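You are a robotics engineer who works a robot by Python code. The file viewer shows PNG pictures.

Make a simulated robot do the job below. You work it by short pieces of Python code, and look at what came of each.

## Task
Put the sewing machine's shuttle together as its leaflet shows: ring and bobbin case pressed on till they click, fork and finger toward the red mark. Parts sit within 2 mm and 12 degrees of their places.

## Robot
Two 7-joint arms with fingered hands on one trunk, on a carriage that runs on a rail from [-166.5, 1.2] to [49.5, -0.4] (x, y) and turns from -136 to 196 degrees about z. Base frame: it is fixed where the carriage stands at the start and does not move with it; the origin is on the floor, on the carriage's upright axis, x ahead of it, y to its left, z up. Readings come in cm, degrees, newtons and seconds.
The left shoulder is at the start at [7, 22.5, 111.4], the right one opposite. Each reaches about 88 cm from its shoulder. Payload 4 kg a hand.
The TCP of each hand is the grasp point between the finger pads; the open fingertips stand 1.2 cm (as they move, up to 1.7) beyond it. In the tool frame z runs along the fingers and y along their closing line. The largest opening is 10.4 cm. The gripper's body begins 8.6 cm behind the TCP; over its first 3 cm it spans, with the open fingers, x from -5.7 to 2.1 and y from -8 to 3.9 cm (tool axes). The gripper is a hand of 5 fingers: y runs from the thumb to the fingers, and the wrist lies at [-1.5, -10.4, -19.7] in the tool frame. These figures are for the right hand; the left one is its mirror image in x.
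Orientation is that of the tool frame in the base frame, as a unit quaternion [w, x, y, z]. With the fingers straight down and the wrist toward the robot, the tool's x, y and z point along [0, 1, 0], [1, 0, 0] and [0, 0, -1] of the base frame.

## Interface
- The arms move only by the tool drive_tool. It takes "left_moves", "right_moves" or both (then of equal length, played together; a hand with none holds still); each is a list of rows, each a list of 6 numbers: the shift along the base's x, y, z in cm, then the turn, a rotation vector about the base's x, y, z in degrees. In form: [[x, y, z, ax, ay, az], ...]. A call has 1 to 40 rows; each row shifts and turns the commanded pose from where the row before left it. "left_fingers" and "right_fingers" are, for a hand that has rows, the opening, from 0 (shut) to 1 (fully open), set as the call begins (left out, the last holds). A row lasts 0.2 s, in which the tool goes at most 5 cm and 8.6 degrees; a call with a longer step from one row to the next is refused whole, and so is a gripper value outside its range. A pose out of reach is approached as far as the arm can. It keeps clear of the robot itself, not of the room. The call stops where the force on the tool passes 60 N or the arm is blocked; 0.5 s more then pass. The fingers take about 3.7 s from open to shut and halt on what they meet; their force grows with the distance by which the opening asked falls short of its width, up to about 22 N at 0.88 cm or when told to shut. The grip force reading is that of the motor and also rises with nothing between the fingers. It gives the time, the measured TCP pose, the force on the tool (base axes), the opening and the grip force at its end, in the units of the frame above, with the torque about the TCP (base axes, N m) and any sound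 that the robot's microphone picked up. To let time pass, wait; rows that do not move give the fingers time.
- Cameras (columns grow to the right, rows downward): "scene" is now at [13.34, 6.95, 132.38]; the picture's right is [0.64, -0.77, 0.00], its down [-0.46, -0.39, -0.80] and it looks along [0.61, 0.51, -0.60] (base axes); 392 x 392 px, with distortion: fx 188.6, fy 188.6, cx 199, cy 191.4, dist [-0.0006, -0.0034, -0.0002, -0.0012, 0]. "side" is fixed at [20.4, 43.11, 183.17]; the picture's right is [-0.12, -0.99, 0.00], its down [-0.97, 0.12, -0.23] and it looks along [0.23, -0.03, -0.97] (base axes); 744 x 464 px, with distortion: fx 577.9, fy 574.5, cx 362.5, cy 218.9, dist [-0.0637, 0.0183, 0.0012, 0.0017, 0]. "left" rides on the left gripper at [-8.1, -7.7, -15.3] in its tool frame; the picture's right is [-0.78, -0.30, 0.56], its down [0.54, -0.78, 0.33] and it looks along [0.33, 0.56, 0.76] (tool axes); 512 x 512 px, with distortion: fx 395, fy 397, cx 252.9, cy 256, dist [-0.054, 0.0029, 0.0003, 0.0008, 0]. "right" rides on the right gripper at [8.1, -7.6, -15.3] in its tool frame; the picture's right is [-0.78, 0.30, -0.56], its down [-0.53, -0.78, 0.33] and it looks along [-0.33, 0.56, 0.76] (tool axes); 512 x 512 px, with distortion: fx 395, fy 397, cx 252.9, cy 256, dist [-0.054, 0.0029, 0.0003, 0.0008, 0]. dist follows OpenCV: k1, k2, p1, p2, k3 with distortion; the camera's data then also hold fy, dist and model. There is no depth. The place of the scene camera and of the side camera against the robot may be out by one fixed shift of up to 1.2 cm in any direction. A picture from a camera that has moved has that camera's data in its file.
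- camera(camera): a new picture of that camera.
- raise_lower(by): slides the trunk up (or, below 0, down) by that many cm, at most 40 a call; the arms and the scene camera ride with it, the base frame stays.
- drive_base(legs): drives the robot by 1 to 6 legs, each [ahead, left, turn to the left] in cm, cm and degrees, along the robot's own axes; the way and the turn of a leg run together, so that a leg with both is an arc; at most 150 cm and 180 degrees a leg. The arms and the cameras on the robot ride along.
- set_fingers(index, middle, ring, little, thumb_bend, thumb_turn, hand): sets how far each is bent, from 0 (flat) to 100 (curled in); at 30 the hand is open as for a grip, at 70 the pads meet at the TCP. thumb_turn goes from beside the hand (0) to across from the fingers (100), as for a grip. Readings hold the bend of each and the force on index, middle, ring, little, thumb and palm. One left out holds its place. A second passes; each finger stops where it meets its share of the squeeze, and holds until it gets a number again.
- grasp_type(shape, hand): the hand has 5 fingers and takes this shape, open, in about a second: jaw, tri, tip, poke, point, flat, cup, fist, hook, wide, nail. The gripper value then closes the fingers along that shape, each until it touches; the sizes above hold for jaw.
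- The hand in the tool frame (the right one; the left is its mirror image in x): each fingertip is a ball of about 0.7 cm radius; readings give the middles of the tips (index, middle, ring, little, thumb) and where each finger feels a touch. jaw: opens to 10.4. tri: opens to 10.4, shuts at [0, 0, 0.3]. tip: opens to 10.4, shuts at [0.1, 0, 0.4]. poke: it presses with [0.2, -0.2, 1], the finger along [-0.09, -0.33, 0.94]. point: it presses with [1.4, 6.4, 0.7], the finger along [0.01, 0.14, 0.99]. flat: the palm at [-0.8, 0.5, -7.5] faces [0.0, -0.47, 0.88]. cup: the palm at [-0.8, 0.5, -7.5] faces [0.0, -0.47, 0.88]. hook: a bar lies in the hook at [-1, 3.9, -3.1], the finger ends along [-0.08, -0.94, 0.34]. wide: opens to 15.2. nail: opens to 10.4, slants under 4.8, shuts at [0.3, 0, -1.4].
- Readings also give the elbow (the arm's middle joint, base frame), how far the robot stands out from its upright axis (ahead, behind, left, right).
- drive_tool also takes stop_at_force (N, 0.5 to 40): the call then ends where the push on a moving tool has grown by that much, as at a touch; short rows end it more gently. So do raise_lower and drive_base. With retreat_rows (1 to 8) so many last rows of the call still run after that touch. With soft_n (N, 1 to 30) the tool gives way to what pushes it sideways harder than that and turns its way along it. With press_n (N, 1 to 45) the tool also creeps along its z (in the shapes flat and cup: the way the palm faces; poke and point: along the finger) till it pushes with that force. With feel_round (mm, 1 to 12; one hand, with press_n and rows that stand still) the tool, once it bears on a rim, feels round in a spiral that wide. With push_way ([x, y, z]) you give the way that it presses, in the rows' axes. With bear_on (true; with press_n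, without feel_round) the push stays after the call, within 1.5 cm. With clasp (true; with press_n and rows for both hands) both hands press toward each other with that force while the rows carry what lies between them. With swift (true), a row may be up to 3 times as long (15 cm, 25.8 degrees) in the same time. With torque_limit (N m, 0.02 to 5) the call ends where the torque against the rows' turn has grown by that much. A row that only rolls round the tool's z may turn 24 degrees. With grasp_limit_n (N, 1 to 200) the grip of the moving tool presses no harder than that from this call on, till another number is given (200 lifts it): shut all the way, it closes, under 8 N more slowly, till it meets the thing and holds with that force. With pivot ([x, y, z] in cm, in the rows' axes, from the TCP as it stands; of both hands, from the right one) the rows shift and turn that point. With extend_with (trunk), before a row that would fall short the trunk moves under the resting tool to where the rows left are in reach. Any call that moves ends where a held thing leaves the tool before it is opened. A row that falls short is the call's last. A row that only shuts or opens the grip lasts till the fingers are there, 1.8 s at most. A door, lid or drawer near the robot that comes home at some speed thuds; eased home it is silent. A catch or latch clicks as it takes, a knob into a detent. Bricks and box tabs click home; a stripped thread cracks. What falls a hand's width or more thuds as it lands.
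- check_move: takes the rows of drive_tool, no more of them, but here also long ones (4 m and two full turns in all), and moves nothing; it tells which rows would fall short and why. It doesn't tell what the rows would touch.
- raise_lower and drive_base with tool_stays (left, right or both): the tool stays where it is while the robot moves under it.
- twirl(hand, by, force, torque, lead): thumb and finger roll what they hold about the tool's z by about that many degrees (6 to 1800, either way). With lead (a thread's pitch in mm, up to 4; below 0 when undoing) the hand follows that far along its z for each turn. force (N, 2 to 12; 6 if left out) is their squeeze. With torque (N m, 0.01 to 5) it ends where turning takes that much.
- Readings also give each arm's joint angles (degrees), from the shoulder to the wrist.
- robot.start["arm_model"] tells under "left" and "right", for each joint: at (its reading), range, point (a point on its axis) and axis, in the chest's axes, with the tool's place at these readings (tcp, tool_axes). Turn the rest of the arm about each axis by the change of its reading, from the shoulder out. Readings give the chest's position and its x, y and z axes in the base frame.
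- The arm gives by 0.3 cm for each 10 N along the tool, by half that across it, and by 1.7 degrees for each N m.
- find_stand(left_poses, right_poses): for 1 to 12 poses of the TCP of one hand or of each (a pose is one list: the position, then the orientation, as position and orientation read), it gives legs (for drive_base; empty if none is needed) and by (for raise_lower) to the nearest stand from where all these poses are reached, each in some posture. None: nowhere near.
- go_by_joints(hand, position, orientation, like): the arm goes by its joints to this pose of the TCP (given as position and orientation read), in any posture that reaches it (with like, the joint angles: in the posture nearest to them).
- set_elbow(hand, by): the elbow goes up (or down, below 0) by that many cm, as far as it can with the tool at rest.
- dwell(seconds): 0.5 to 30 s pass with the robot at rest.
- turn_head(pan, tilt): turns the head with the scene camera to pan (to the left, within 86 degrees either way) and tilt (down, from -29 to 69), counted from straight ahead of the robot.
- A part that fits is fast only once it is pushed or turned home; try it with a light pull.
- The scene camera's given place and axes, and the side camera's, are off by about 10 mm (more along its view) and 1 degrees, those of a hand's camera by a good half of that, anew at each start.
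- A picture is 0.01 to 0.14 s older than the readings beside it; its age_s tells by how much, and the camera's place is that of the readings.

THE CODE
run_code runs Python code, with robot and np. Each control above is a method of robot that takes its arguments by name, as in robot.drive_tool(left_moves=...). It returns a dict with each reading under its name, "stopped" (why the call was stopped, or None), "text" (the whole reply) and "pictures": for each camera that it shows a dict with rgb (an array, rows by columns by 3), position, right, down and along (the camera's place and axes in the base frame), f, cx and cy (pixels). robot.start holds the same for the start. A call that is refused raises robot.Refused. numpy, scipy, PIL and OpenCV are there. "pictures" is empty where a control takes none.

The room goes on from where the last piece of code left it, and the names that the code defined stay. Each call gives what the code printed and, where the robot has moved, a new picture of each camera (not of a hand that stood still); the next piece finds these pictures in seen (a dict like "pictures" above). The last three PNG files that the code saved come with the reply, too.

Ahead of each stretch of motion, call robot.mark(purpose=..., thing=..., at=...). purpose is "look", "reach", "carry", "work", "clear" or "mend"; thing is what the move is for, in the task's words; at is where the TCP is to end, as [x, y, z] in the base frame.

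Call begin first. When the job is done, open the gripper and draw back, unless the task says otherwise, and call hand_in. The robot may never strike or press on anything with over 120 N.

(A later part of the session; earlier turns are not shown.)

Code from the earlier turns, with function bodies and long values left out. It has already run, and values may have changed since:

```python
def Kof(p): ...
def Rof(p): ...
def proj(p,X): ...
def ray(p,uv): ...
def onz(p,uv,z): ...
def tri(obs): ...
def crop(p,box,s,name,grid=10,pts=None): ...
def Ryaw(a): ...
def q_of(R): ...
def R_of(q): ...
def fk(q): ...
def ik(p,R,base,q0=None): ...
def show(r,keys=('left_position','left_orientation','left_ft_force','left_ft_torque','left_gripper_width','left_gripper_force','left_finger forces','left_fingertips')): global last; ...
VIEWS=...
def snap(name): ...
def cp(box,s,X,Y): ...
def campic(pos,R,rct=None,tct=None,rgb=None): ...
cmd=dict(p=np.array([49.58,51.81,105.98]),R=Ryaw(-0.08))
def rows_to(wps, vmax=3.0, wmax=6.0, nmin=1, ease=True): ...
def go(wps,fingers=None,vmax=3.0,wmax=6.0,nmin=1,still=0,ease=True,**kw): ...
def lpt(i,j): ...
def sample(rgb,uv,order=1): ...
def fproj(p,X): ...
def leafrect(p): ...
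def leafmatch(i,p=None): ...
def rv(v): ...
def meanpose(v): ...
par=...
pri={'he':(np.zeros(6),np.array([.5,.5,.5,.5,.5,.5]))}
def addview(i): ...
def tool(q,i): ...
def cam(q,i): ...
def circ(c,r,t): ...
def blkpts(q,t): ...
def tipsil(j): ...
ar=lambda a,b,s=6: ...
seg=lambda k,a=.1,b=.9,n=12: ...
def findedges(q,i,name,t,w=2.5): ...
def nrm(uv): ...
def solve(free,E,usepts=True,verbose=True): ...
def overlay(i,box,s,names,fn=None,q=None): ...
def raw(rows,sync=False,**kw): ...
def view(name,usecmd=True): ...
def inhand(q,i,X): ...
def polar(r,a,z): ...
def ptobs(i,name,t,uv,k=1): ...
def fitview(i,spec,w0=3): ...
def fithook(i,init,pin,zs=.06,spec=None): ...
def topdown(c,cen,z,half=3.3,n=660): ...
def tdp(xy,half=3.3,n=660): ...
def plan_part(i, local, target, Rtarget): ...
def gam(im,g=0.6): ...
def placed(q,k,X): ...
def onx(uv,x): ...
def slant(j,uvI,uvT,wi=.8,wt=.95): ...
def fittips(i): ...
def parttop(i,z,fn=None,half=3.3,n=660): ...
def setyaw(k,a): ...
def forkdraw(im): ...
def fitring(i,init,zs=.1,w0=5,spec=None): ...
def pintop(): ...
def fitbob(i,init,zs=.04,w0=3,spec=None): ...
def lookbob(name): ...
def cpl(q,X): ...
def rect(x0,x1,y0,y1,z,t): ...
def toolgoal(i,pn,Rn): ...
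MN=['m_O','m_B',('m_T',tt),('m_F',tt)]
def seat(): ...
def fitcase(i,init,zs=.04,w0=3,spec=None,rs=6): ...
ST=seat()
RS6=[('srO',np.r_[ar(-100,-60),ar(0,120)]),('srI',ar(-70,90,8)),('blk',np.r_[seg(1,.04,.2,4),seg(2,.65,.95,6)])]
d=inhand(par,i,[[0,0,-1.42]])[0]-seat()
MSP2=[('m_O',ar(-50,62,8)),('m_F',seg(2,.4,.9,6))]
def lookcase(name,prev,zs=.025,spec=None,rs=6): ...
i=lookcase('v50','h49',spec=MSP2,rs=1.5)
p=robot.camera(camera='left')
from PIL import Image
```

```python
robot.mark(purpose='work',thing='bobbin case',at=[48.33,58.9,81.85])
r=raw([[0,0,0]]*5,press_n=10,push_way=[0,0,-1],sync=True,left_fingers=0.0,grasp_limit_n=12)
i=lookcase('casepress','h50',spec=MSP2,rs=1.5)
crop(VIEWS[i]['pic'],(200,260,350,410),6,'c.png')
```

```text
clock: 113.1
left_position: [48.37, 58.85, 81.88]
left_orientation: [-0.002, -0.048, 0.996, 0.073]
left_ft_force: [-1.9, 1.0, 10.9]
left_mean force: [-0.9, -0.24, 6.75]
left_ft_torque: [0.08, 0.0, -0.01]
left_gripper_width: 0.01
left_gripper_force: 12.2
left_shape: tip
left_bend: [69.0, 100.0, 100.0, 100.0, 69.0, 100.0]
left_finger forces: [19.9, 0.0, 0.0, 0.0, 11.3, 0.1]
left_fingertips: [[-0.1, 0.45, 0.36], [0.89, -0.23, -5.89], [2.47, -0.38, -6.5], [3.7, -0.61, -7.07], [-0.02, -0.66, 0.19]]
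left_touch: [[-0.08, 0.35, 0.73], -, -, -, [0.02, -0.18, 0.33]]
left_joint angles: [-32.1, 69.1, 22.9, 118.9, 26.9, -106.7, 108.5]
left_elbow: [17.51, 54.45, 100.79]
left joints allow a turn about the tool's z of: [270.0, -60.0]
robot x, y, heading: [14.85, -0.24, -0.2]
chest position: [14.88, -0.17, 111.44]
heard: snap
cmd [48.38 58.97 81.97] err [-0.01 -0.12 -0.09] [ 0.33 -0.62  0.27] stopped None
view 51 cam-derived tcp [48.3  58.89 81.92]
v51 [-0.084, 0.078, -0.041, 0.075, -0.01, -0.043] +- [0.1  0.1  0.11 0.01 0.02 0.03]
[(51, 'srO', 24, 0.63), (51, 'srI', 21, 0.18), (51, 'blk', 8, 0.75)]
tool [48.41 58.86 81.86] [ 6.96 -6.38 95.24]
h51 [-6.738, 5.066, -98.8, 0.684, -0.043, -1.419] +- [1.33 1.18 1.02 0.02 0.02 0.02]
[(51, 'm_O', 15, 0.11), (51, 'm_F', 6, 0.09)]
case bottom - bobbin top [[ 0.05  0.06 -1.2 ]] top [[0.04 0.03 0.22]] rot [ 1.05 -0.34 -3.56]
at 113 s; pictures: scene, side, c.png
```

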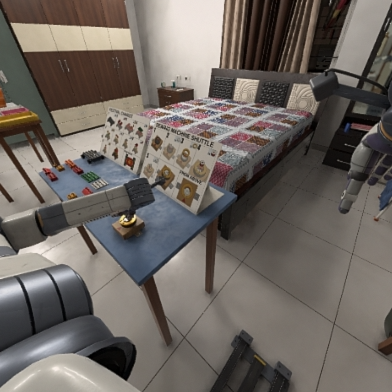

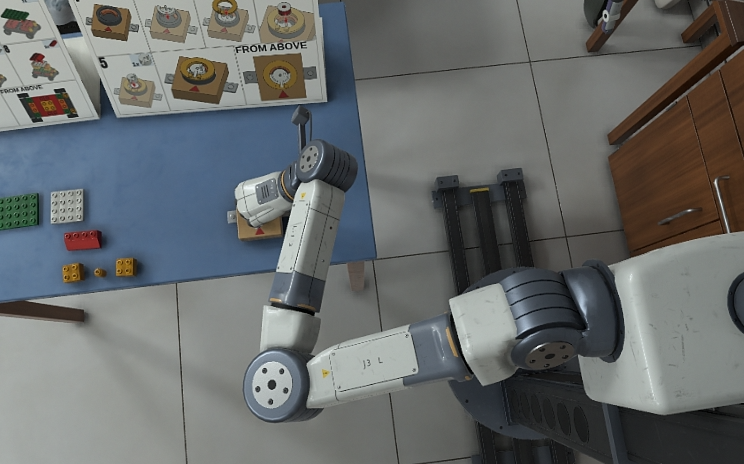

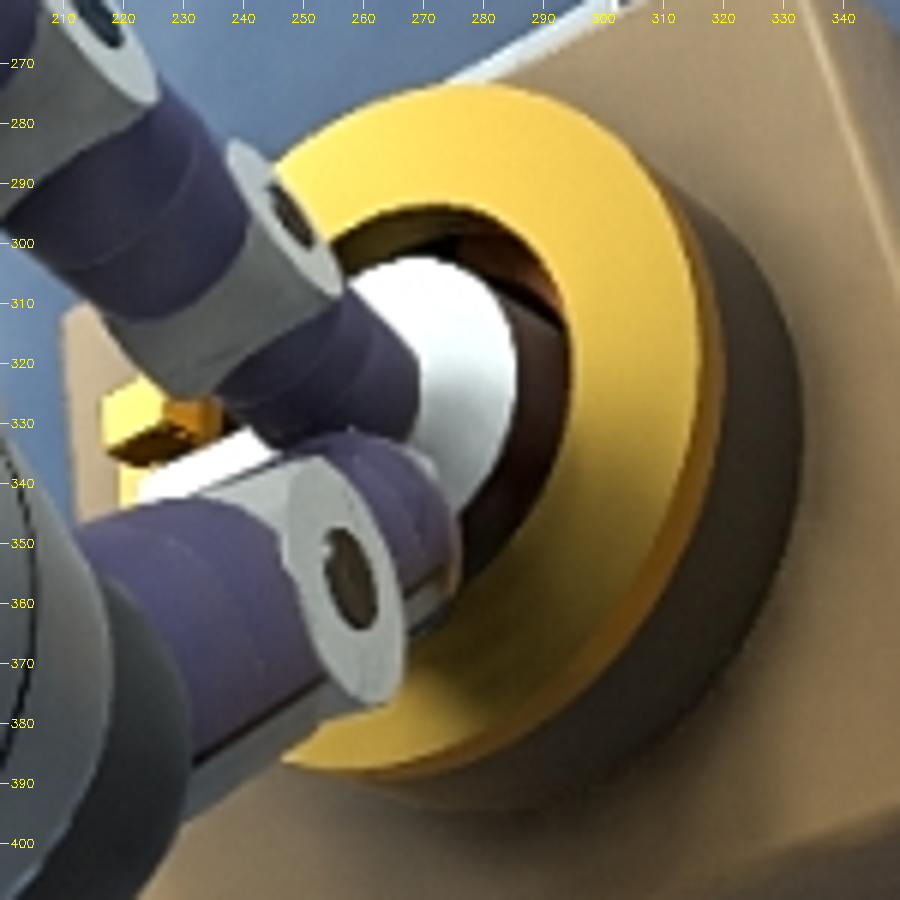

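```python
robot.mark(purpose='work',thing='bobbin case',at=[48.37,58.85,82.2])
r=raw([[0,0,0.17]]*4+[[0,0,0]]*3)
i=lookcase('casepull','h51',spec=MSP2,rs=1.5)
crop(VIEWS[i]['pic'],(200,260,350,410),6,'c.png')
```

```text
clock: 114.6
left_position: [48.39, 58.97, 82.01]
left_orientation: [-0.005, -0.046, 0.997, 0.069]
left_ft_force: [1.0, 0.6, -1.3]
left_mean force: [-0.01, -0.32, -0.54]
left_ft_torque: [0.0, 0.02, -0.01]
left_gripper_width: 0.01
left_gripper_force: 12.2
left_shape: tip
left_bend: [70.0, 100.0, 100.0, 100.0, 69.0, 100.0]
left_finger forces: [11.0, 0.0, 0.0, 0.0, 11.5, 0.0]
left_fingertips: [[-0.17, 0.48, 0.41], [0.89, -0.23, -5.89], [2.47, -0.38, -6.5], [3.7, -0.61, -7.07], [-0.02, -0.66, 0.19]]
left_touch: [[-0.12, 0.13, 0.43], -, -, -, [-0.09, -0.32, 0.23]]
left_joint angles: [-32.4, 68.8, 24.0, 119.1, 27.2, -107.1, 107.5]
left_elbow: [17.43, 54.67, 100.83]
left joints allow a turn about the tool's z of: [270.0, -30.0]
robot x, y, heading: [14.85, -0.24, -0.2]
chest position: [14.82, -0.08, 111.5]
cmd [48.38 58.97 82.56] err [ 0.01  0.   -0.55] [-0.15 -0.29  0.06] stopped None
view 52 cam-derived tcp [48.25 58.91 82.  ]
v52 [-0.093, 0.093, -0.038, 0.034, 0.004, -0.014] +- [0.1  0.1  0.11 0.01 0.02 0.03]
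[(52, 'srO', 24, 0.18), (52, 'srI', 20, 0.17), (52, 'blk', 7, 0.57)]
tool [48.35 58.95 81.99] [ 6.78 -5.68 95.15]
h52 [-7.038, 5.803, -98.273, 0.619, -0.121, -1.42] +- [1.32 1.18 1.04 0.02 0.02 0.02]
[(52, 'm_O', 15, 0.11), (52, 'm_F', 6, 0.06)]
case bottom - bobbin top [[ 0.06  0.04 -1.08]] top [[0.06 0.05 0.34]] rot [-0.21  0.13 -3.13]
at 115 s; pictures: scene, side, c.png
```

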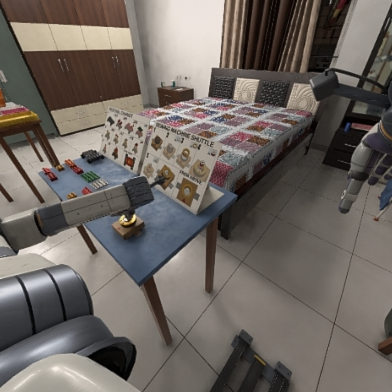

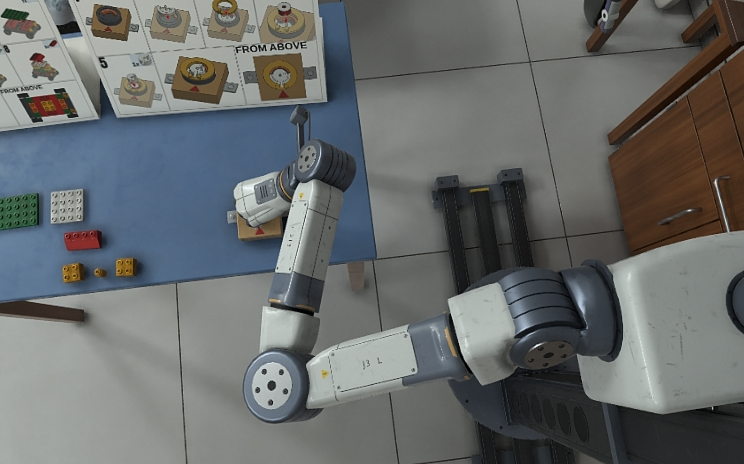

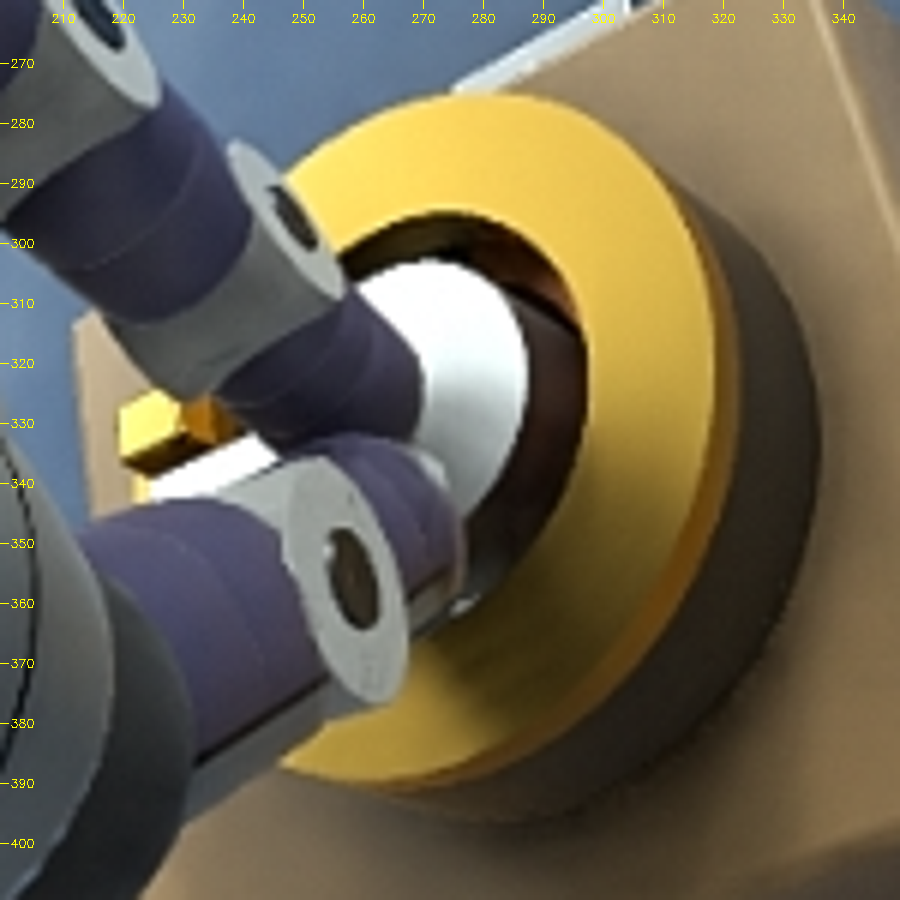

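```python
r=raw([[0,0,0.12]]*2+[[0,0,0]]*3)
i=lookcase('casepull2','h52',spec=MSP2,rs=1.5,zs=0.15)
crop(VIEWS[i]['pic'],(200,260,350,410),6,'c.png')
```

```text
clock: 115.7
left_position: [48.48, 58.96, 82.21]
left_orientation: [-0.005, -0.046, 0.997, 0.069]
left_ft_force: [0.1, -0.1, -0.4]
left_mean force: [-0.4, -0.2, -0.55]
left_ft_torque: [0.04, 0.02, -0.01]
left_gripper_width: 0.01
left_gripper_force: 11.9
left_shape: tip
left_bend: [70.0, 100.0, 100.0, 100.0, 69.0, 100.0]
left_finger forces: [11.7, 0.0, 0.0, 0.0, 11.9, 0.0]
left_fingertips: [[-0.17, 0.48, 0.41], [0.89, -0.23, -5.89], [2.47, -0.38, -6.5], [3.7, -0.61, -7.07], [-0.06, -0.66, 0.21]]
left_touch: [[-0.14, 0.1, 0.26], -, -, -, [-0.09, -0.24, 0.26]]
left_joint angles: [-32.1, 69.0, 24.1, 119.1, 27.4, -107.3, 107.4]
left_elbow: [17.15, 54.64, 100.87]
left joints allow a turn about the tool's z of: [270.0, -30.0]
robot x, y, heading: [14.86, -0.24, -0.2]
chest position: [14.82, -0.07, 111.51]
heard: pop
cmd [48.38 58.97 82.8 ] err [ 0.1  -0.01 -0.59] [-0.15 -0.29  0.06] stopped None
view 53 cam-derived tcp [48.4  58.89 82.2 ]
v53 [-0.12, 0.085, -0.04, 0.032, 0.059, 0.034] +- [0.1  0.1  0.11 0.01 0.02 0.03]
[(53, 'srO', 25, 0.42), (53, 'srI', 21, 0.13), (53, 'blk', 8, 0.41)]
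tool [48.47 58.98 82.24] [ 6.81 -5.76 95.09]
h53 [-7.342, 6.482, -95.351, 0.621, -0.082, -1.444] +- [1.3  1.19 1.1  0.07 0.06 0.14]
[(53, 'm_O', 15, 0.1), (53, 'm_F', 6, 0.11)]
case bottom - bobbin top [[ 0.14  0.07 -0.86]] top [[0.14 0.09 0.57]] rot [-0.79  0.11 -0.28]
at 116 s; pictures: scene, side, c.png
```

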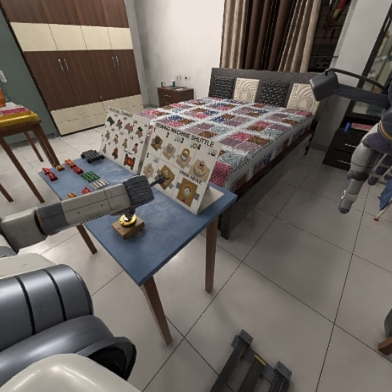

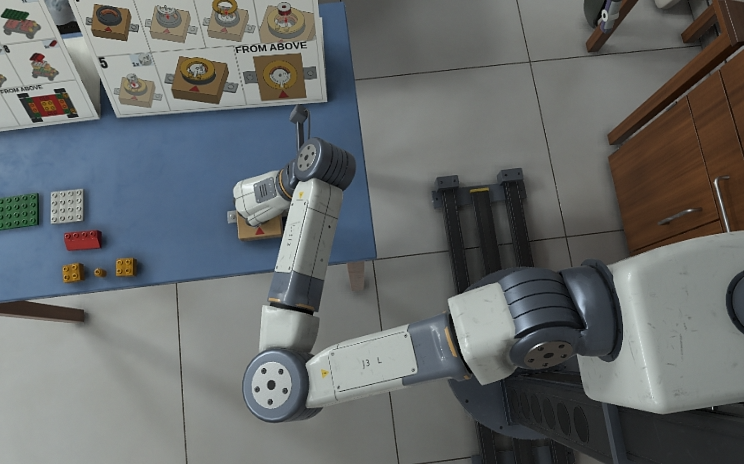

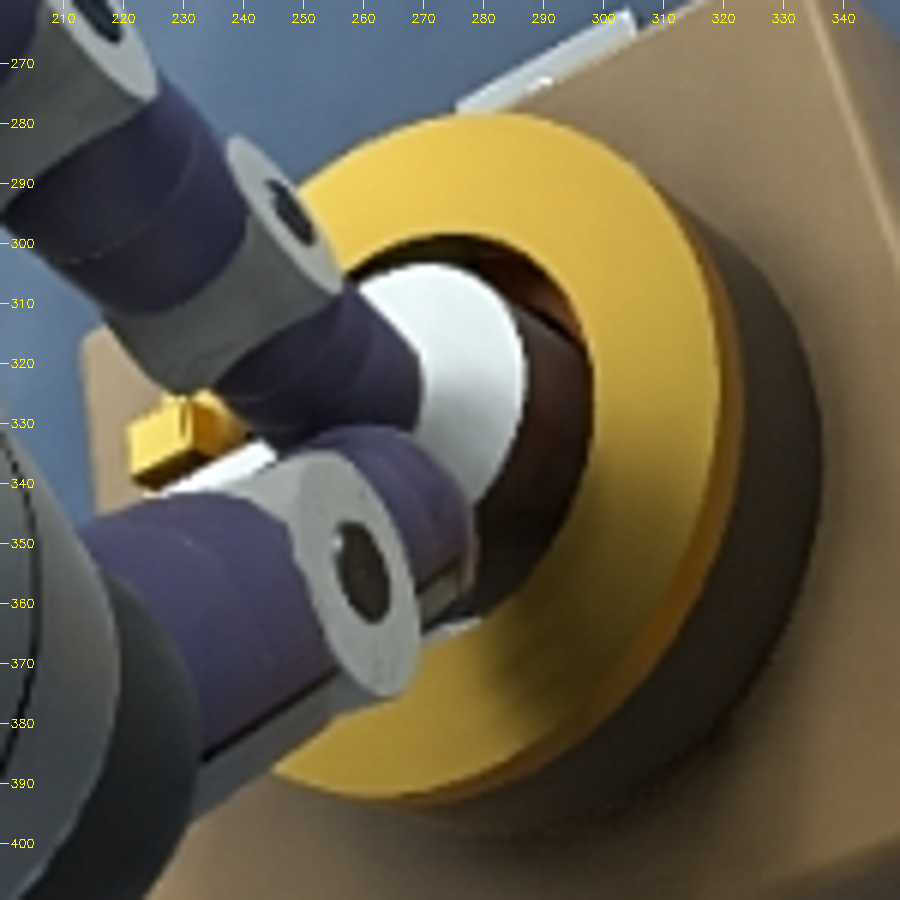

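```python
robot.mark(purpose='mend',thing='bobbin case',at=[48.42,58.95,82.9])
cmd['p'][2]=82.21
r=raw([[0,0,0.35]]*2)
i=lookcase('caselift','h53',spec=MSP2,rs=1.5)
print(par['h50'])
crop(VIEWS[i]['pic'],(200,260,350,410),6,'c.png')
```

```text
clock: 116.4
left_position: [48.44, 58.93, 82.97]
left_orientation: [-0.005, -0.046, 0.997, 0.069]
left_ft_force: [0.5, 0.6, -1.0]
left_ft_torque: [-0.01, -0.02, 0.01]
left_gripper_width: 0.01
left_gripper_force: 11.7
left_shape: tip
left_bend: [70.0, 100.0, 100.0, 100.0, 70.0, 100.0]
left_finger forces: [11.7, 0.1, 0.1, 0.0, 11.7, 0.1]
left_fingertips: [[-0.17, 0.48, 0.41], [0.89, -0.23, -5.89], [2.47, -0.38, -6.5], [3.7, -0.61, -7.07], [-0.13, -0.72, 0.3]]
left_touch: [[-0.07, 0.1, 0.41], -, -, -, [-0.15, -0.27, 0.33]]
left_joint angles: [-32.3, 68.8, 25.5, 119.7, 27.7, -108.3, 106.6]
left_elbow: [17.38, 54.39, 100.81]
left joints allow a turn about the tool's z of: [270.0, -30.0]
robot x, y, heading: [14.85, -0.24, -0.2]
chest position: [14.82, -0.08, 111.51]
cmd [48.38 58.97 82.91] err [ 0.06 -0.04  0.06] [-0.15 -0.29  0.06] stopped None
view 54 cam-derived tcp [48.31 58.92 82.88]
v54 [-0.095, 0.113, -0.04, 0.034, 0.015, 0.011] +- [0.1  0.1  0.11 0.01 0.01 0.03]
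[(54, 'srO', 27, 0.27), (54, 'srI', 20, 0.21), (54, 'blk', 10, 0.48)]
tool [48.41 58.94 82.93] [ 6.83 -5.67 95.19]
h54 [-7.101, 6.774, -94.04, 0.645, -0.104, -1.443] +- [1.29 1.18 1.17 0.02 0.02 0.02]
[(54, 'm_O', 15, 0.15), (54, 'm_F', 5, 0.64)]
case bottom - bobbin top [[ 0.09  0.05 -0.16]] top [[0.09 0.07 1.26]] rot [-0.9   0.41  1.14]
[ -6.66   4.81 -97.7    0.63  -0.09  -1.42]
at 116 s; pictures: scene, left, side, c.png
```

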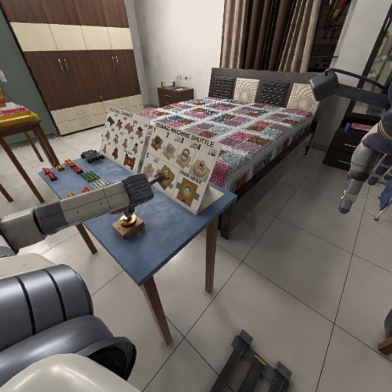

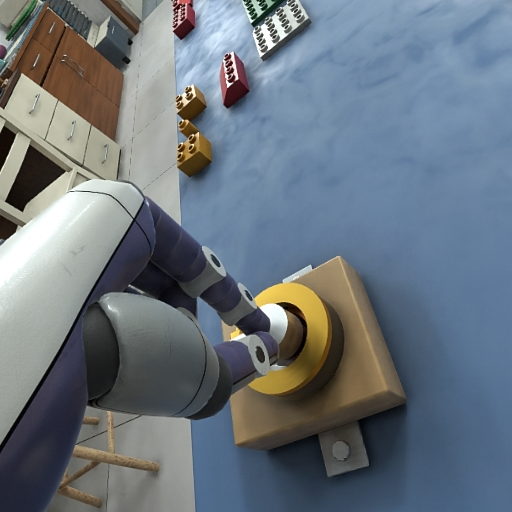

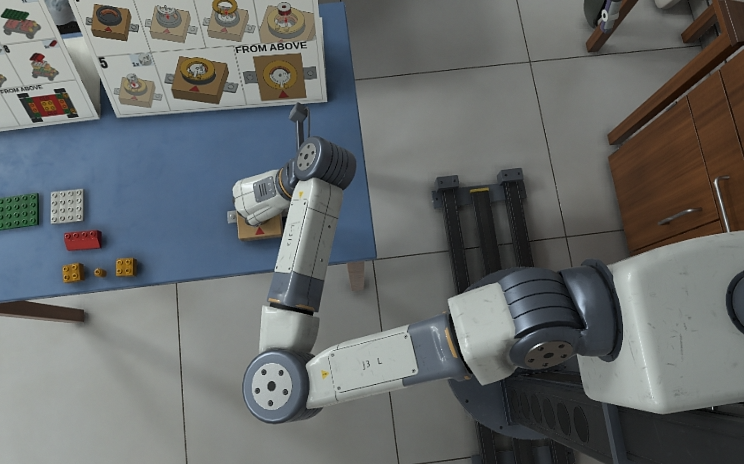

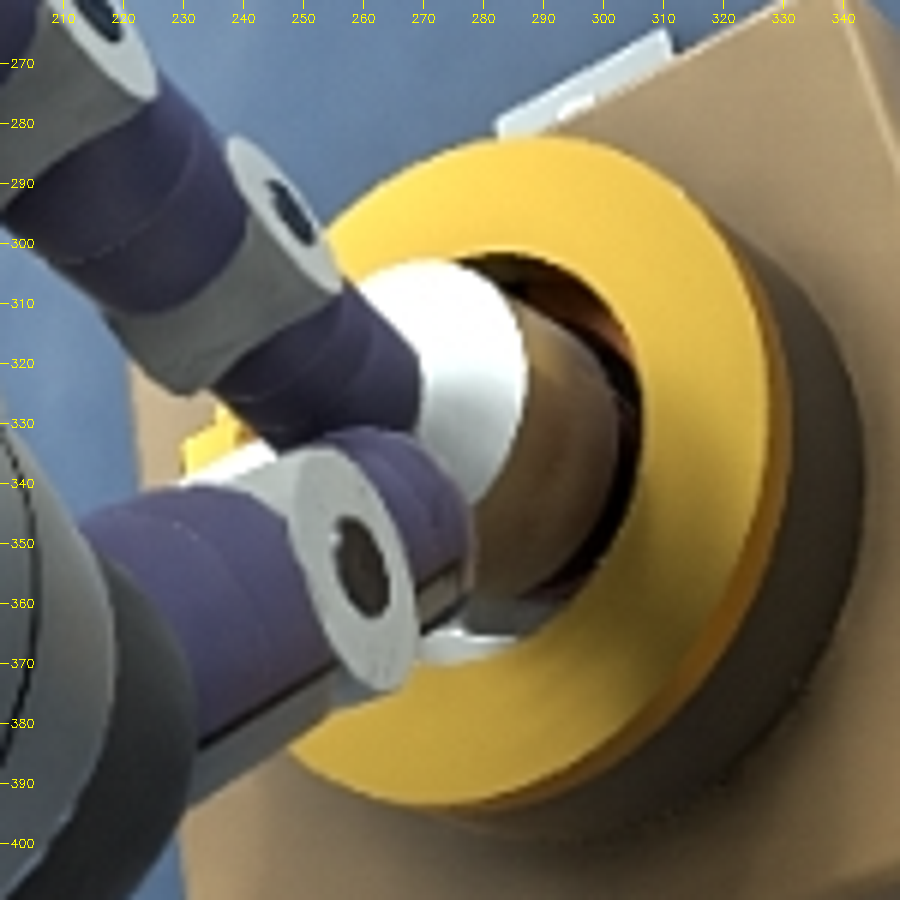

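```python
robot.mark(purpose='mend',thing='bobbin case',at=[48.36,58.9,81.9])
r=raw([[0,0,-0.3],[0,0,-0.25],[0,0,-0.2],[0,0,-0.15]],stop_at_force=4)
i=lookcase('casedown2','h54',spec=MSP2,rs=1.5)
crop(VIEWS[i]['pic'],(200,260,350,410),6,'c.png')
```

```text
clock: 117.5
left_position: [48.51, 58.99, 82.08]
left_orientation: [-0.005, -0.046, 0.997, 0.069]
left_ft_force: [-0.8, -0.5, 0.9]
left_ft_torque: [-0.02, -0.01, 0.02]
left_gripper_width: 0.01
left_gripper_force: 12.0
left_shape: tip
left_bend: [70.0, 100.0, 100.0, 100.0, 70.0, 100.0]
left_finger forces: [11.8, 0.1, 0.0, 0.1, 11.7, 0.1]
left_fingertips: [[-0.17, 0.48, 0.41], [0.89, -0.23, -5.89], [2.47, -0.38, -6.5], [3.7, -0.61, -7.07], [-0.13, -0.72, 0.3]]
left_touch: [[-0.09, 0.05, 0.38], -, -, -, [-0.03, -0.13, 0.34]]
left_joint angles: [-32.0, 68.6, 23.9, 119.1, 27.1, -107.3, 107.3]
left_elbow: [17.33, 54.25, 100.5]
left joints allow a turn about the tool's z of: [270.0, -30.0]
robot x, y, heading: [14.85, -0.24, -0.2]
chest position: [14.82, -0.08, 111.51]
cmd [48.38 58.97 82.01] err [0.13 0.02 0.07] [-0.15 -0.29  0.06] stopped None
view 55 cam-derived tcp [48.35 58.9  82.09]
v55 [-0.099, 0.117, -0.039, -0.032, -0.015, 0.0] +- [0.1  0.1  0.11 0.01 0.02 0.03]
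[(55, 'srO', 24, 0.32), (55, 'srI', 21, 0.23), (55, 'blk', 8, 0.49)]
tool [48.4  58.93 82.09] [ 6.85 -5.71 95.1 ]
h55 [-7.076, 6.482, -94.907, 0.646, -0.103, -1.443] +- [1.3  1.18 1.14 0.02 0.02 0.02]
[(55, 'm_O', 15, 0.14), (55, 'm_F', 6, 0.34)]
case bottom - bobbin top [[ 0.07  0.04 -1.01]] top [[0.08 0.06 0.42]] rot [-0.64  0.31  0.2 ]
at 118 s; pictures: scene, left, side, c.png
```

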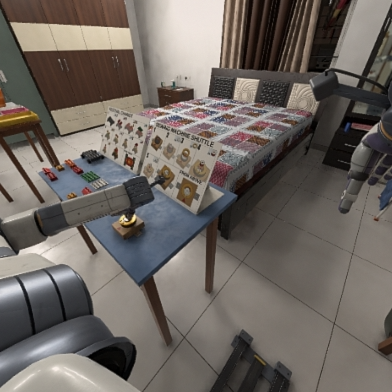

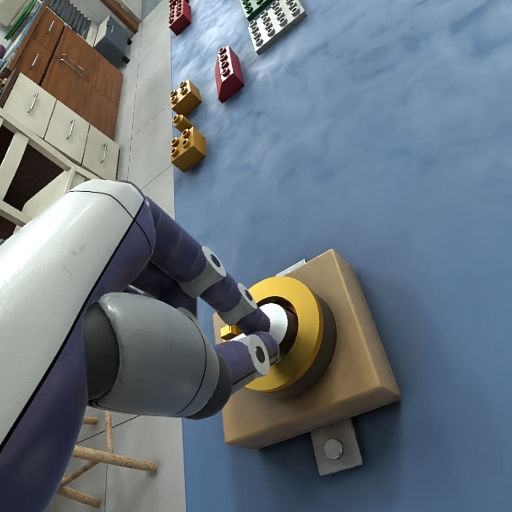

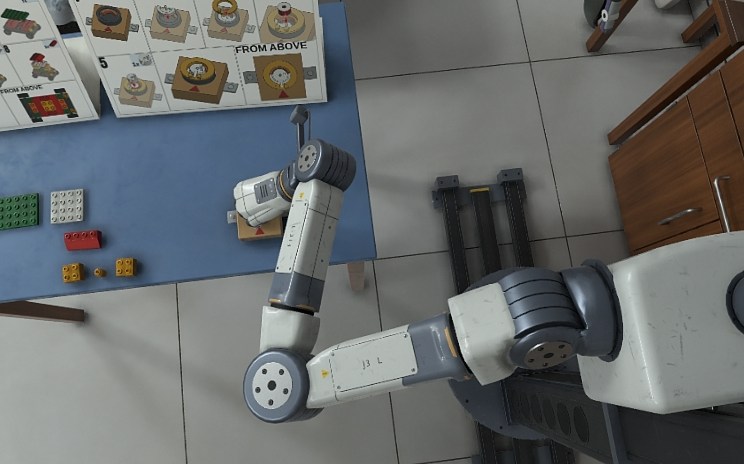

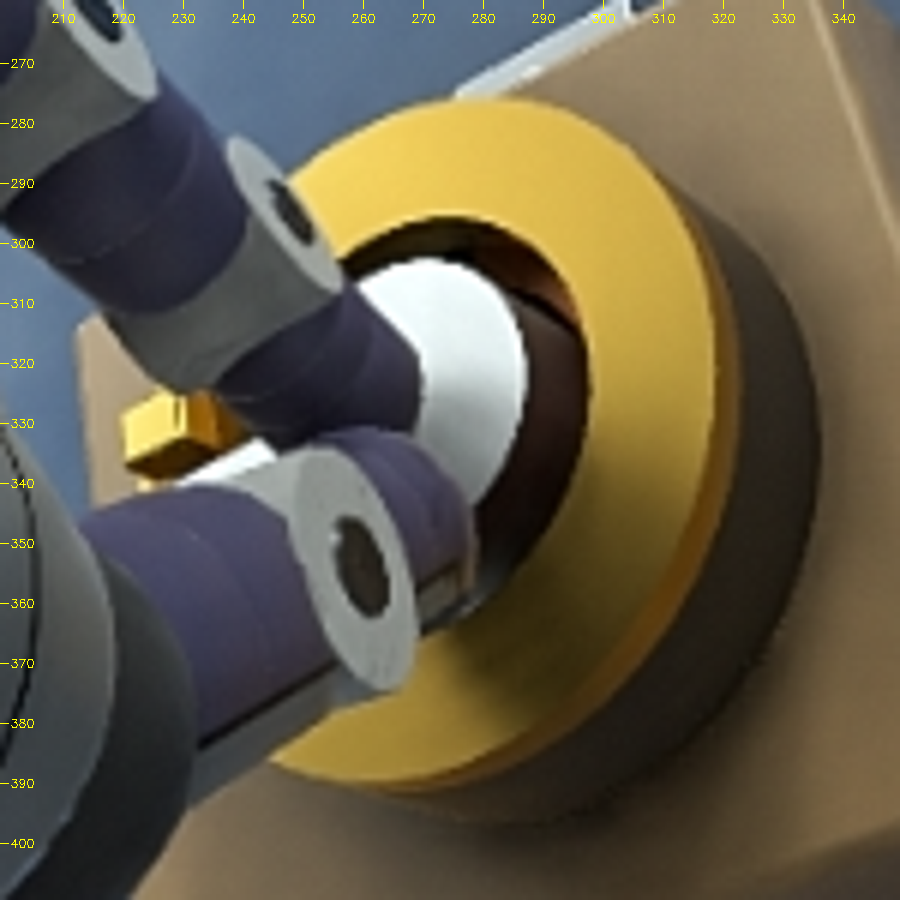

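```python
robot.mark(purpose='work',thing='bobbin case',at=[48.4,58.9,81.85])
r=raw([[0,0,0]]*7,press_n=14,push_way=[0,0,-1],sync=True)
i=lookcase('casepress2','h55',spec=MSP2,rs=1.5)
crop(VIEWS[i]['pic'],(200,260,350,410),6,'c.png')
```

```text
clock: 119.4
left_position: [48.43, 58.88, 81.92]
left_orientation: [-0.002, -0.047, 0.996, 0.074]
left_ft_force: [-1.6, -0.4, 14.4]
left_mean force: [-1.18, 0.06, 11.74]
left_ft_torque: [0.06, -0.01, 0.01]
left_gripper_width: 0.01
left_gripper_force: 11.9
left_shape: tip
left_bend: [69.0, 100.0, 100.0, 100.0, 70.0, 100.0]
left_finger forces: [22.0, 0.0, 0.0, 0.0, 12.3, 0.0]
left_fingertips: [[-0.13, 0.5, 0.41], [0.89, -0.23, -5.89], [2.47, -0.38, -6.5], [3.7, -0.61, -7.07], [-0.08, -0.72, 0.21]]
left_touch: [[-0.16, 0.38, 0.84], -, -, -, [-0.12, -0.22, 0.3]]
left_joint angles: [-31.5, 68.6, 22.6, 118.9, 26.2, -106.9, 108.0]
left_elbow: [17.33, 54.44, 100.74]
left joints allow a turn about the tool's z of: [270.0, -60.0]
robot x, y, heading: [14.85, -0.24, -0.2]
chest position: [14.9, -0.26, 111.47]
heard: snap
cmd [48.38 58.97 82.01] err [ 0.05 -0.09 -0.09] [ 0.45 -0.61  0.15] stopped None
view 56 cam-derived tcp [48.36 58.88 81.81]
v56 [-0.104, 0.115, -0.051, 0.05, -0.023, -0.003] +- [0.1  0.1  0.11 0.01 0.02 0.03]
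[(56, 'srO', 24, 0.21), (56, 'srI', 20, 0.14), (56, 'blk', 7, 0.6)]
tool [48.44 58.86 81.86] [ 7.01 -6.5  95.16]
h56 [-6.783, 6.052, -95.269, 0.733, -0.027, -1.442] +- [1.3  1.18 1.15 0.02 0.02 0.02]
[(56, 'm_O', 15, 0.11), (56, 'm_F', 5, 0.08)]
case bottom - bobbin top [[ 0.05  0.09 -1.21]] top [[0.05 0.08 0.21]] rot [ 0.43 -0.11 -0.1 ]
at 119 s; pictures: scene, side, c.png
```

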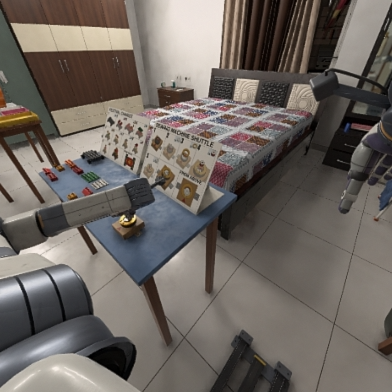

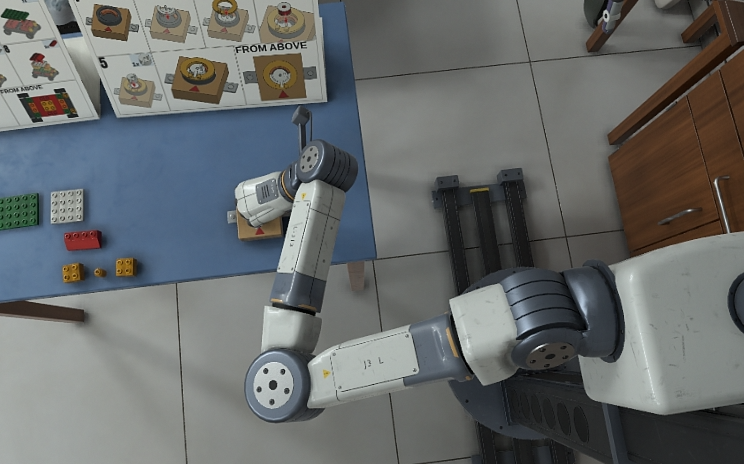

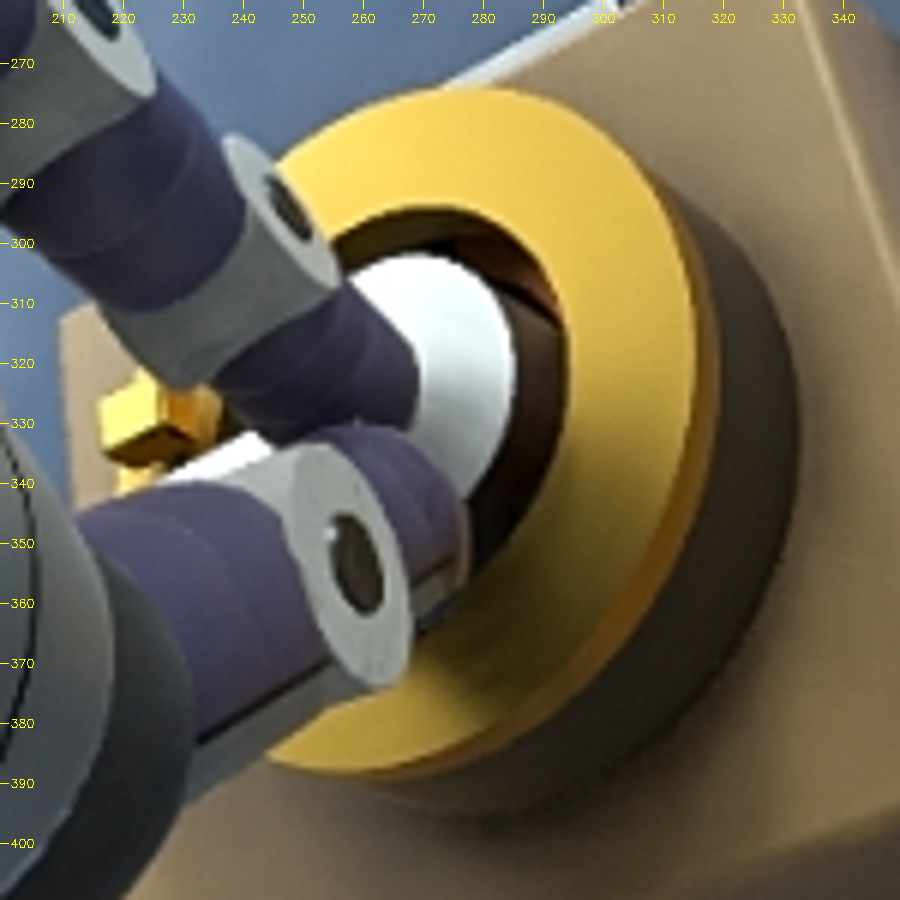

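```python
robot.mark(purpose='work',thing='bobbin case',at=[48.42,58.95,82.05])
r=raw([[0,0,0.3],[0,0,0.25],[0,0,0.15],[0,0,0.08]]+[[0,0,0]]*4)
i=lookcase('casepull3','h56',spec=MSP2,rs=1.5)
crop(VIEWS[i]['pic'],(200,260,350,410),6,'c.png')
print(r.keys())
```

```text
clock: 121.1
left_position: [48.41, 58.89, 81.97]
left_orientation: [-0.005, -0.046, 0.996, 0.071]
left_ft_force: [0.1, 1.3, 2.2]
left_mean force: [-0.66, 0.47, 2.39]
left_ft_torque: [0.02, 0.01, 0.0]
left_gripper_width: 0.01
left_gripper_force: 12.0
left_shape: tip
left_bend: [69.0, 100.0, 100.0, 100.0, 70.0, 100.0]
left_finger forces: [12.7, 0.1, 0.0, 0.1, 11.4, 0.0]
left_fingertips: [[-0.25, 0.53, 0.42], [0.89, -0.23, -5.89], [2.47, -0.38, -6.5], [3.7, -0.61, -7.07], [-0.01, -0.74, 0.28]]
left_touch: [[-0.1, 0.18, 0.56], -, -, -, [-0.11, -0.18, 0.26]]
left_joint angles: [-31.5, 68.5, 23.1, 119.0, 26.7, -107.3, 107.4]
left_elbow: [17.27, 54.36, 100.57]
left joints allow a turn about the tool's z of: [270.0, -30.0]
robot x, y, heading: [14.85, -0.24, -0.2]
chest position: [14.98, -0.14, 111.44]
cmd [48.38 58.97 82.7 ] err [ 0.03 -0.08 -0.73] [ 0.09 -0.28  0.07] stopped None
view 57 cam-derived tcp [48.39 58.86 81.88]
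v57 [-0.106, 0.104, -0.046, 0.016, -0.007, -0.026] +- [0.1  0.1  0.11 0.01 0.02 0.03]
[(57, 'srO', 25, 0.4), (57, 'srI', 21, 0.12), (57, 'blk', 7, 0.5)]
tool [48.42 58.87 81.9 ] [ 6.91 -5.85 95.15]
h57 [-6.383, 5.77, -94.59, 0.718, -0.07, -1.442] +- [1.31 1.19 1.14 0.02 0.02 0.02]
[(57, 'm_O', 15, 0.16), (57, 'm_F', 6, 0.54)]
case bottom - bobbin top [[ 0.06  0.08 -1.18]] top [[0.06 0.07 0.24]] rot [0.37 0.26 0.59]
dict_keys(['stopped', 'text', 'clock', 'left_position', 'left_orientation', 'left_ft_force', 'left_mean force', 'left_ft_torque', 'left_gripper_width', 'left_gripper_force', 'left_shape', 'left_bend', 'left_finger forces', 'left_fingertips', 'left_touch', 'left_joint angles', 'left_elbow', 'right_position', 'right_orientation', 'right_ft_force', 'right_mean force', 'right_ft_torque', 'right_gripper_width', 'right_gripper_force', 'right_shape', 'right_bend', 'right_finger forces', 'right_fingertips', 'right_joint angles', 'right_elbow', "left joints allow a turn about the tool's z of", 'trunk travel left (down, up)', 'robot x, y, heading', 'stands out', 'chest position', 'chest axes', 'head pan, tilt', 'pictures'])
at 121 s; pictures: scene, side, c.png
```

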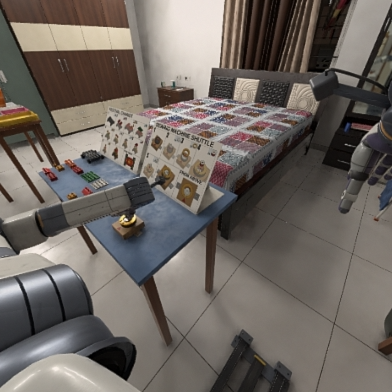

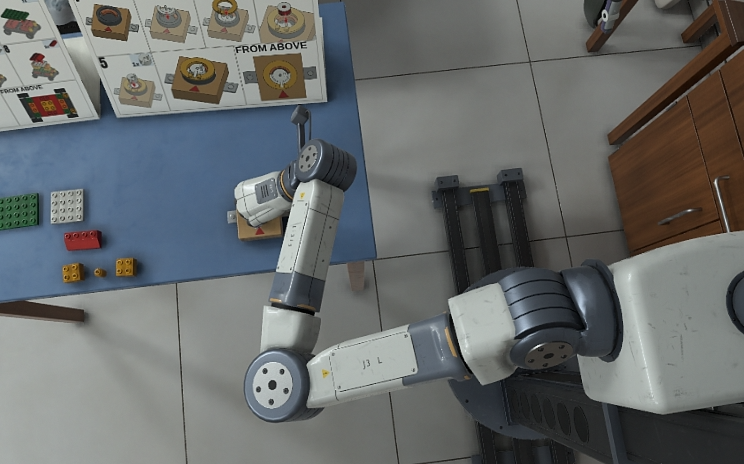

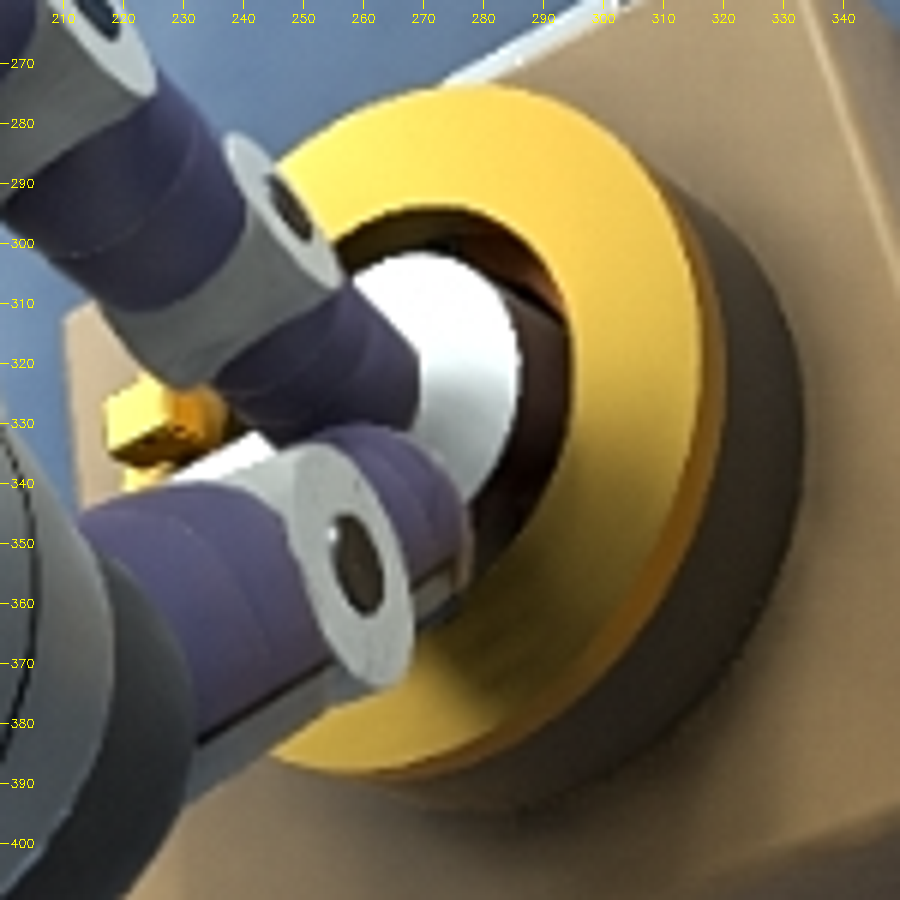

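```python
r=raw([[0,0,0.16],[0,0,0.12]]+[[0,0,0]]*4)
i=lookcase('casepull4','h57',spec=MSP2,rs=1.5)
crop(VIEWS[i]['pic'],(200,260,350,410),6,'c.png')
```

```text
clock: 122.4
left_position: [48.31, 58.9, 82.05]
left_orientation: [-0.005, -0.046, 0.996, 0.07]
left_ft_force: [-0.4, 0.2, -2.1]
left_mean force: [-0.04, -0.29, -1.2]
left_ft_torque: [0.0, -0.04, 0.03]
left_gripper_width: 0.01
left_gripper_force: 11.7
left_shape: tip
left_bend: [70.0, 100.0, 100.0, 100.0, 69.0, 100.0]
left_finger forces: [10.8, 0.1, 0.0, 0.0, 10.9, 0.0]
left_fingertips: [[-0.25, 0.53, 0.42], [0.89, -0.23, -5.89], [2.47, -0.38, -6.5], [3.7, -0.61, -7.07], [0.02, -0.66, 0.19]]
left_touch: [[-0.06, 0.13, 0.38], -, -, -, [-0.06, -0.18, 0.37]]
left_joint angles: [-31.6, 68.3, 23.6, 119.2, 26.8, -107.5, 107.1]
left_elbow: [17.27, 54.36, 100.57]
left joints allow a turn about the tool's z of: [270.0, -30.0]
robot x, y, heading: [14.85, -0.24, -0.2]
chest position: [15.02, -0.1, 111.43]
cmd [48.38 58.97 82.98] err [-0.07 -0.07 -0.93] [-0.03 -0.28  0.07] stopped None
view 58 cam-derived tcp [48.31 58.95 82.02]
v58 [-0.153, 0.115, -0.073, 0.067, -0.028, -0.032] +- [0.1  0.1  0.11 0.01 0.02 0.03]
[(58, 'srO', 24, 0.23), (58, 'srI', 21, 0.16), (58, 'blk', 7, 0.33)]
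tool [48.38 58.9  82.  ] [ 6.84 -5.72 95.15]
h58 [-6.002, 5.638, -93.81, 0.669, -0.087, -1.442] +- [1.3  1.19 1.14 0.02 0.02 0.02]
[(58, 'm_O', 15, 0.09), (58, 'm_F', 6, 0.51)]
case bottom - bobbin top [[ 0.03  0.06 -1.08]] top [[0.04 0.05 0.34]] rot [0.55 0.39 1.39]
at 122 s; pictures: scene, side, c.png
```

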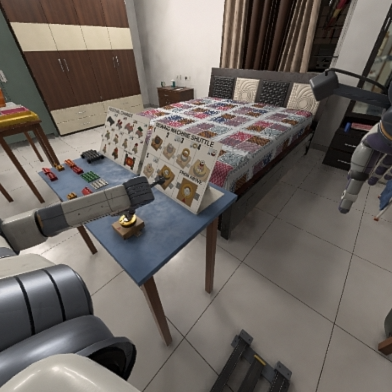

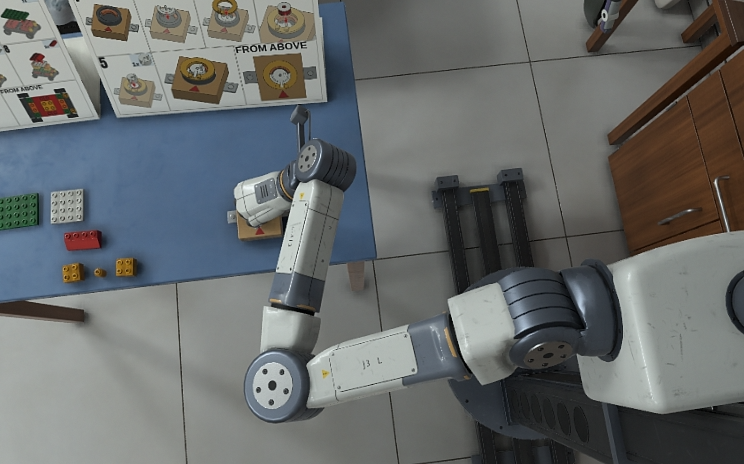

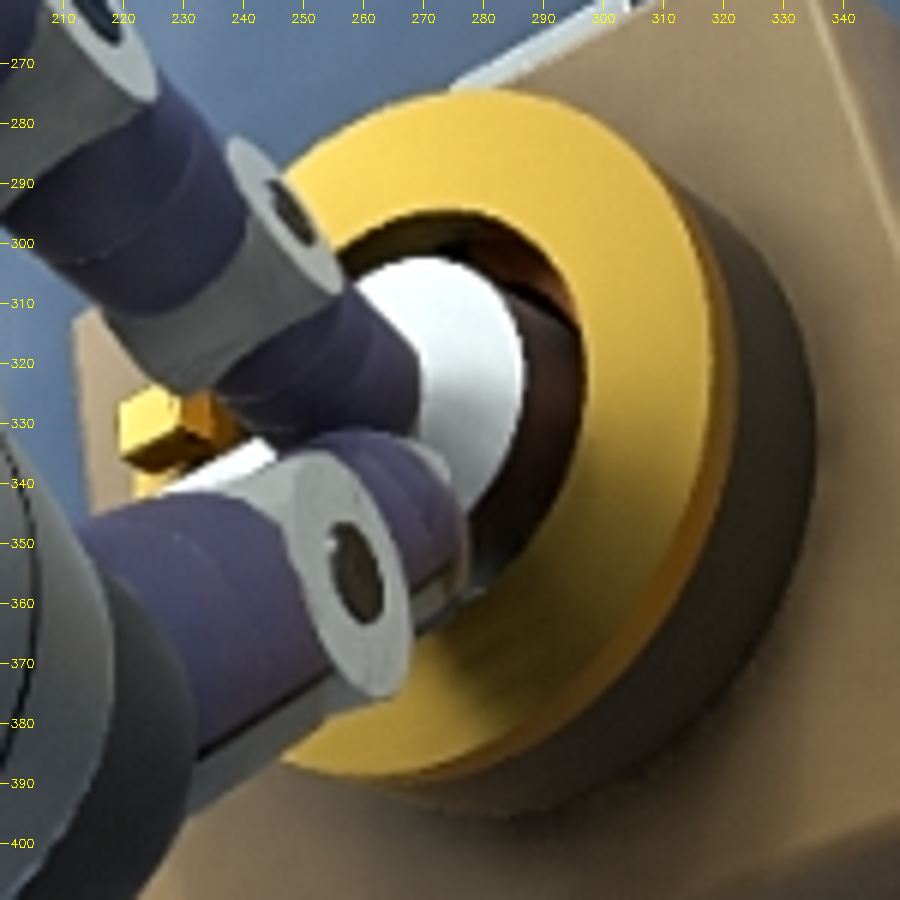

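```python
r=raw([[0,0,0.05]]+[[0,0,0]]*5)
i=lookcase('casepull5','h58',spec=MSP2,rs=1.5)
crop(VIEWS[i]['pic'],(200,260,350,410),6,'c.png')
```

```text
clock: 123.7
left_position: [48.32, 58.93, 82.1]
left_orientation: [-0.005, -0.046, 0.996, 0.07]
left_ft_force: [-0.2, -0.7, -4.8]
left_mean force: [-0.07, -0.62, -3.99]
left_ft_torque: [0.02, -0.03, -0.01]
left_gripper_width: 0.01
left_gripper_force: 12.1
left_shape: tip
left_bend: [70.0, 100.0, 100.0, 100.0, 69.0, 100.0]
left_finger forces: [10.3, 0.0, 0.1, 0.1, 10.8, 0.0]
left_fingertips: [[-0.25, 0.53, 0.42], [0.89, -0.23, -5.89], [2.47, -0.38, -6.5], [3.7, -0.61, -7.07], [-0.01, -0.81, 0.23]]
left_touch: [[-0.06, 0.13, 0.41], -, -, -, [-0.12, -0.18, 0.32]]
left_joint angles: [-31.6, 68.3, 23.7, 119.2, 26.8, -107.6, 107.0]
left_elbow: [17.27, 54.36, 100.57]
left joints allow a turn about the tool's z of: [270.0, -30.0]
robot x, y, heading: [14.85, -0.24, -0.2]
chest position: [14.94, 0.01, 111.42]
cmd [48.38 58.97 83.03] err [-0.06 -0.04 -0.93] [-0.03 -0.28  0.07] stopped None
view 59 cam-derived tcp [48.32 58.99 82.07]
v59 [-0.13, 0.097, -0.059, 0.065, -0.032, -0.035] +- [0.1  0.1  0.11 0.01 0.02 0.03]
[(59, 'srO', 24, 0.35), (59, 'srI', 21, 0.11), (59, 'blk', 7, 0.49)]
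tool [48.39 58.93 82.05] [ 6.84 -5.74 95.16]
h59 [-5.98, 5.914, -94.198, 0.613, -0.097, -1.442] +- [1.31 1.19 1.13 0.02 0.02 0.02]
[(59, 'm_O', 15, 0.11), (59, 'm_F', 6, 0.57)]
case bottom - bobbin top [[ 0.05  0.03 -1.04]] top [[0.07 0.02 0.38]] rot [0.4  0.59 1.03]
at 124 s; pictures: scene, side, c.png
```

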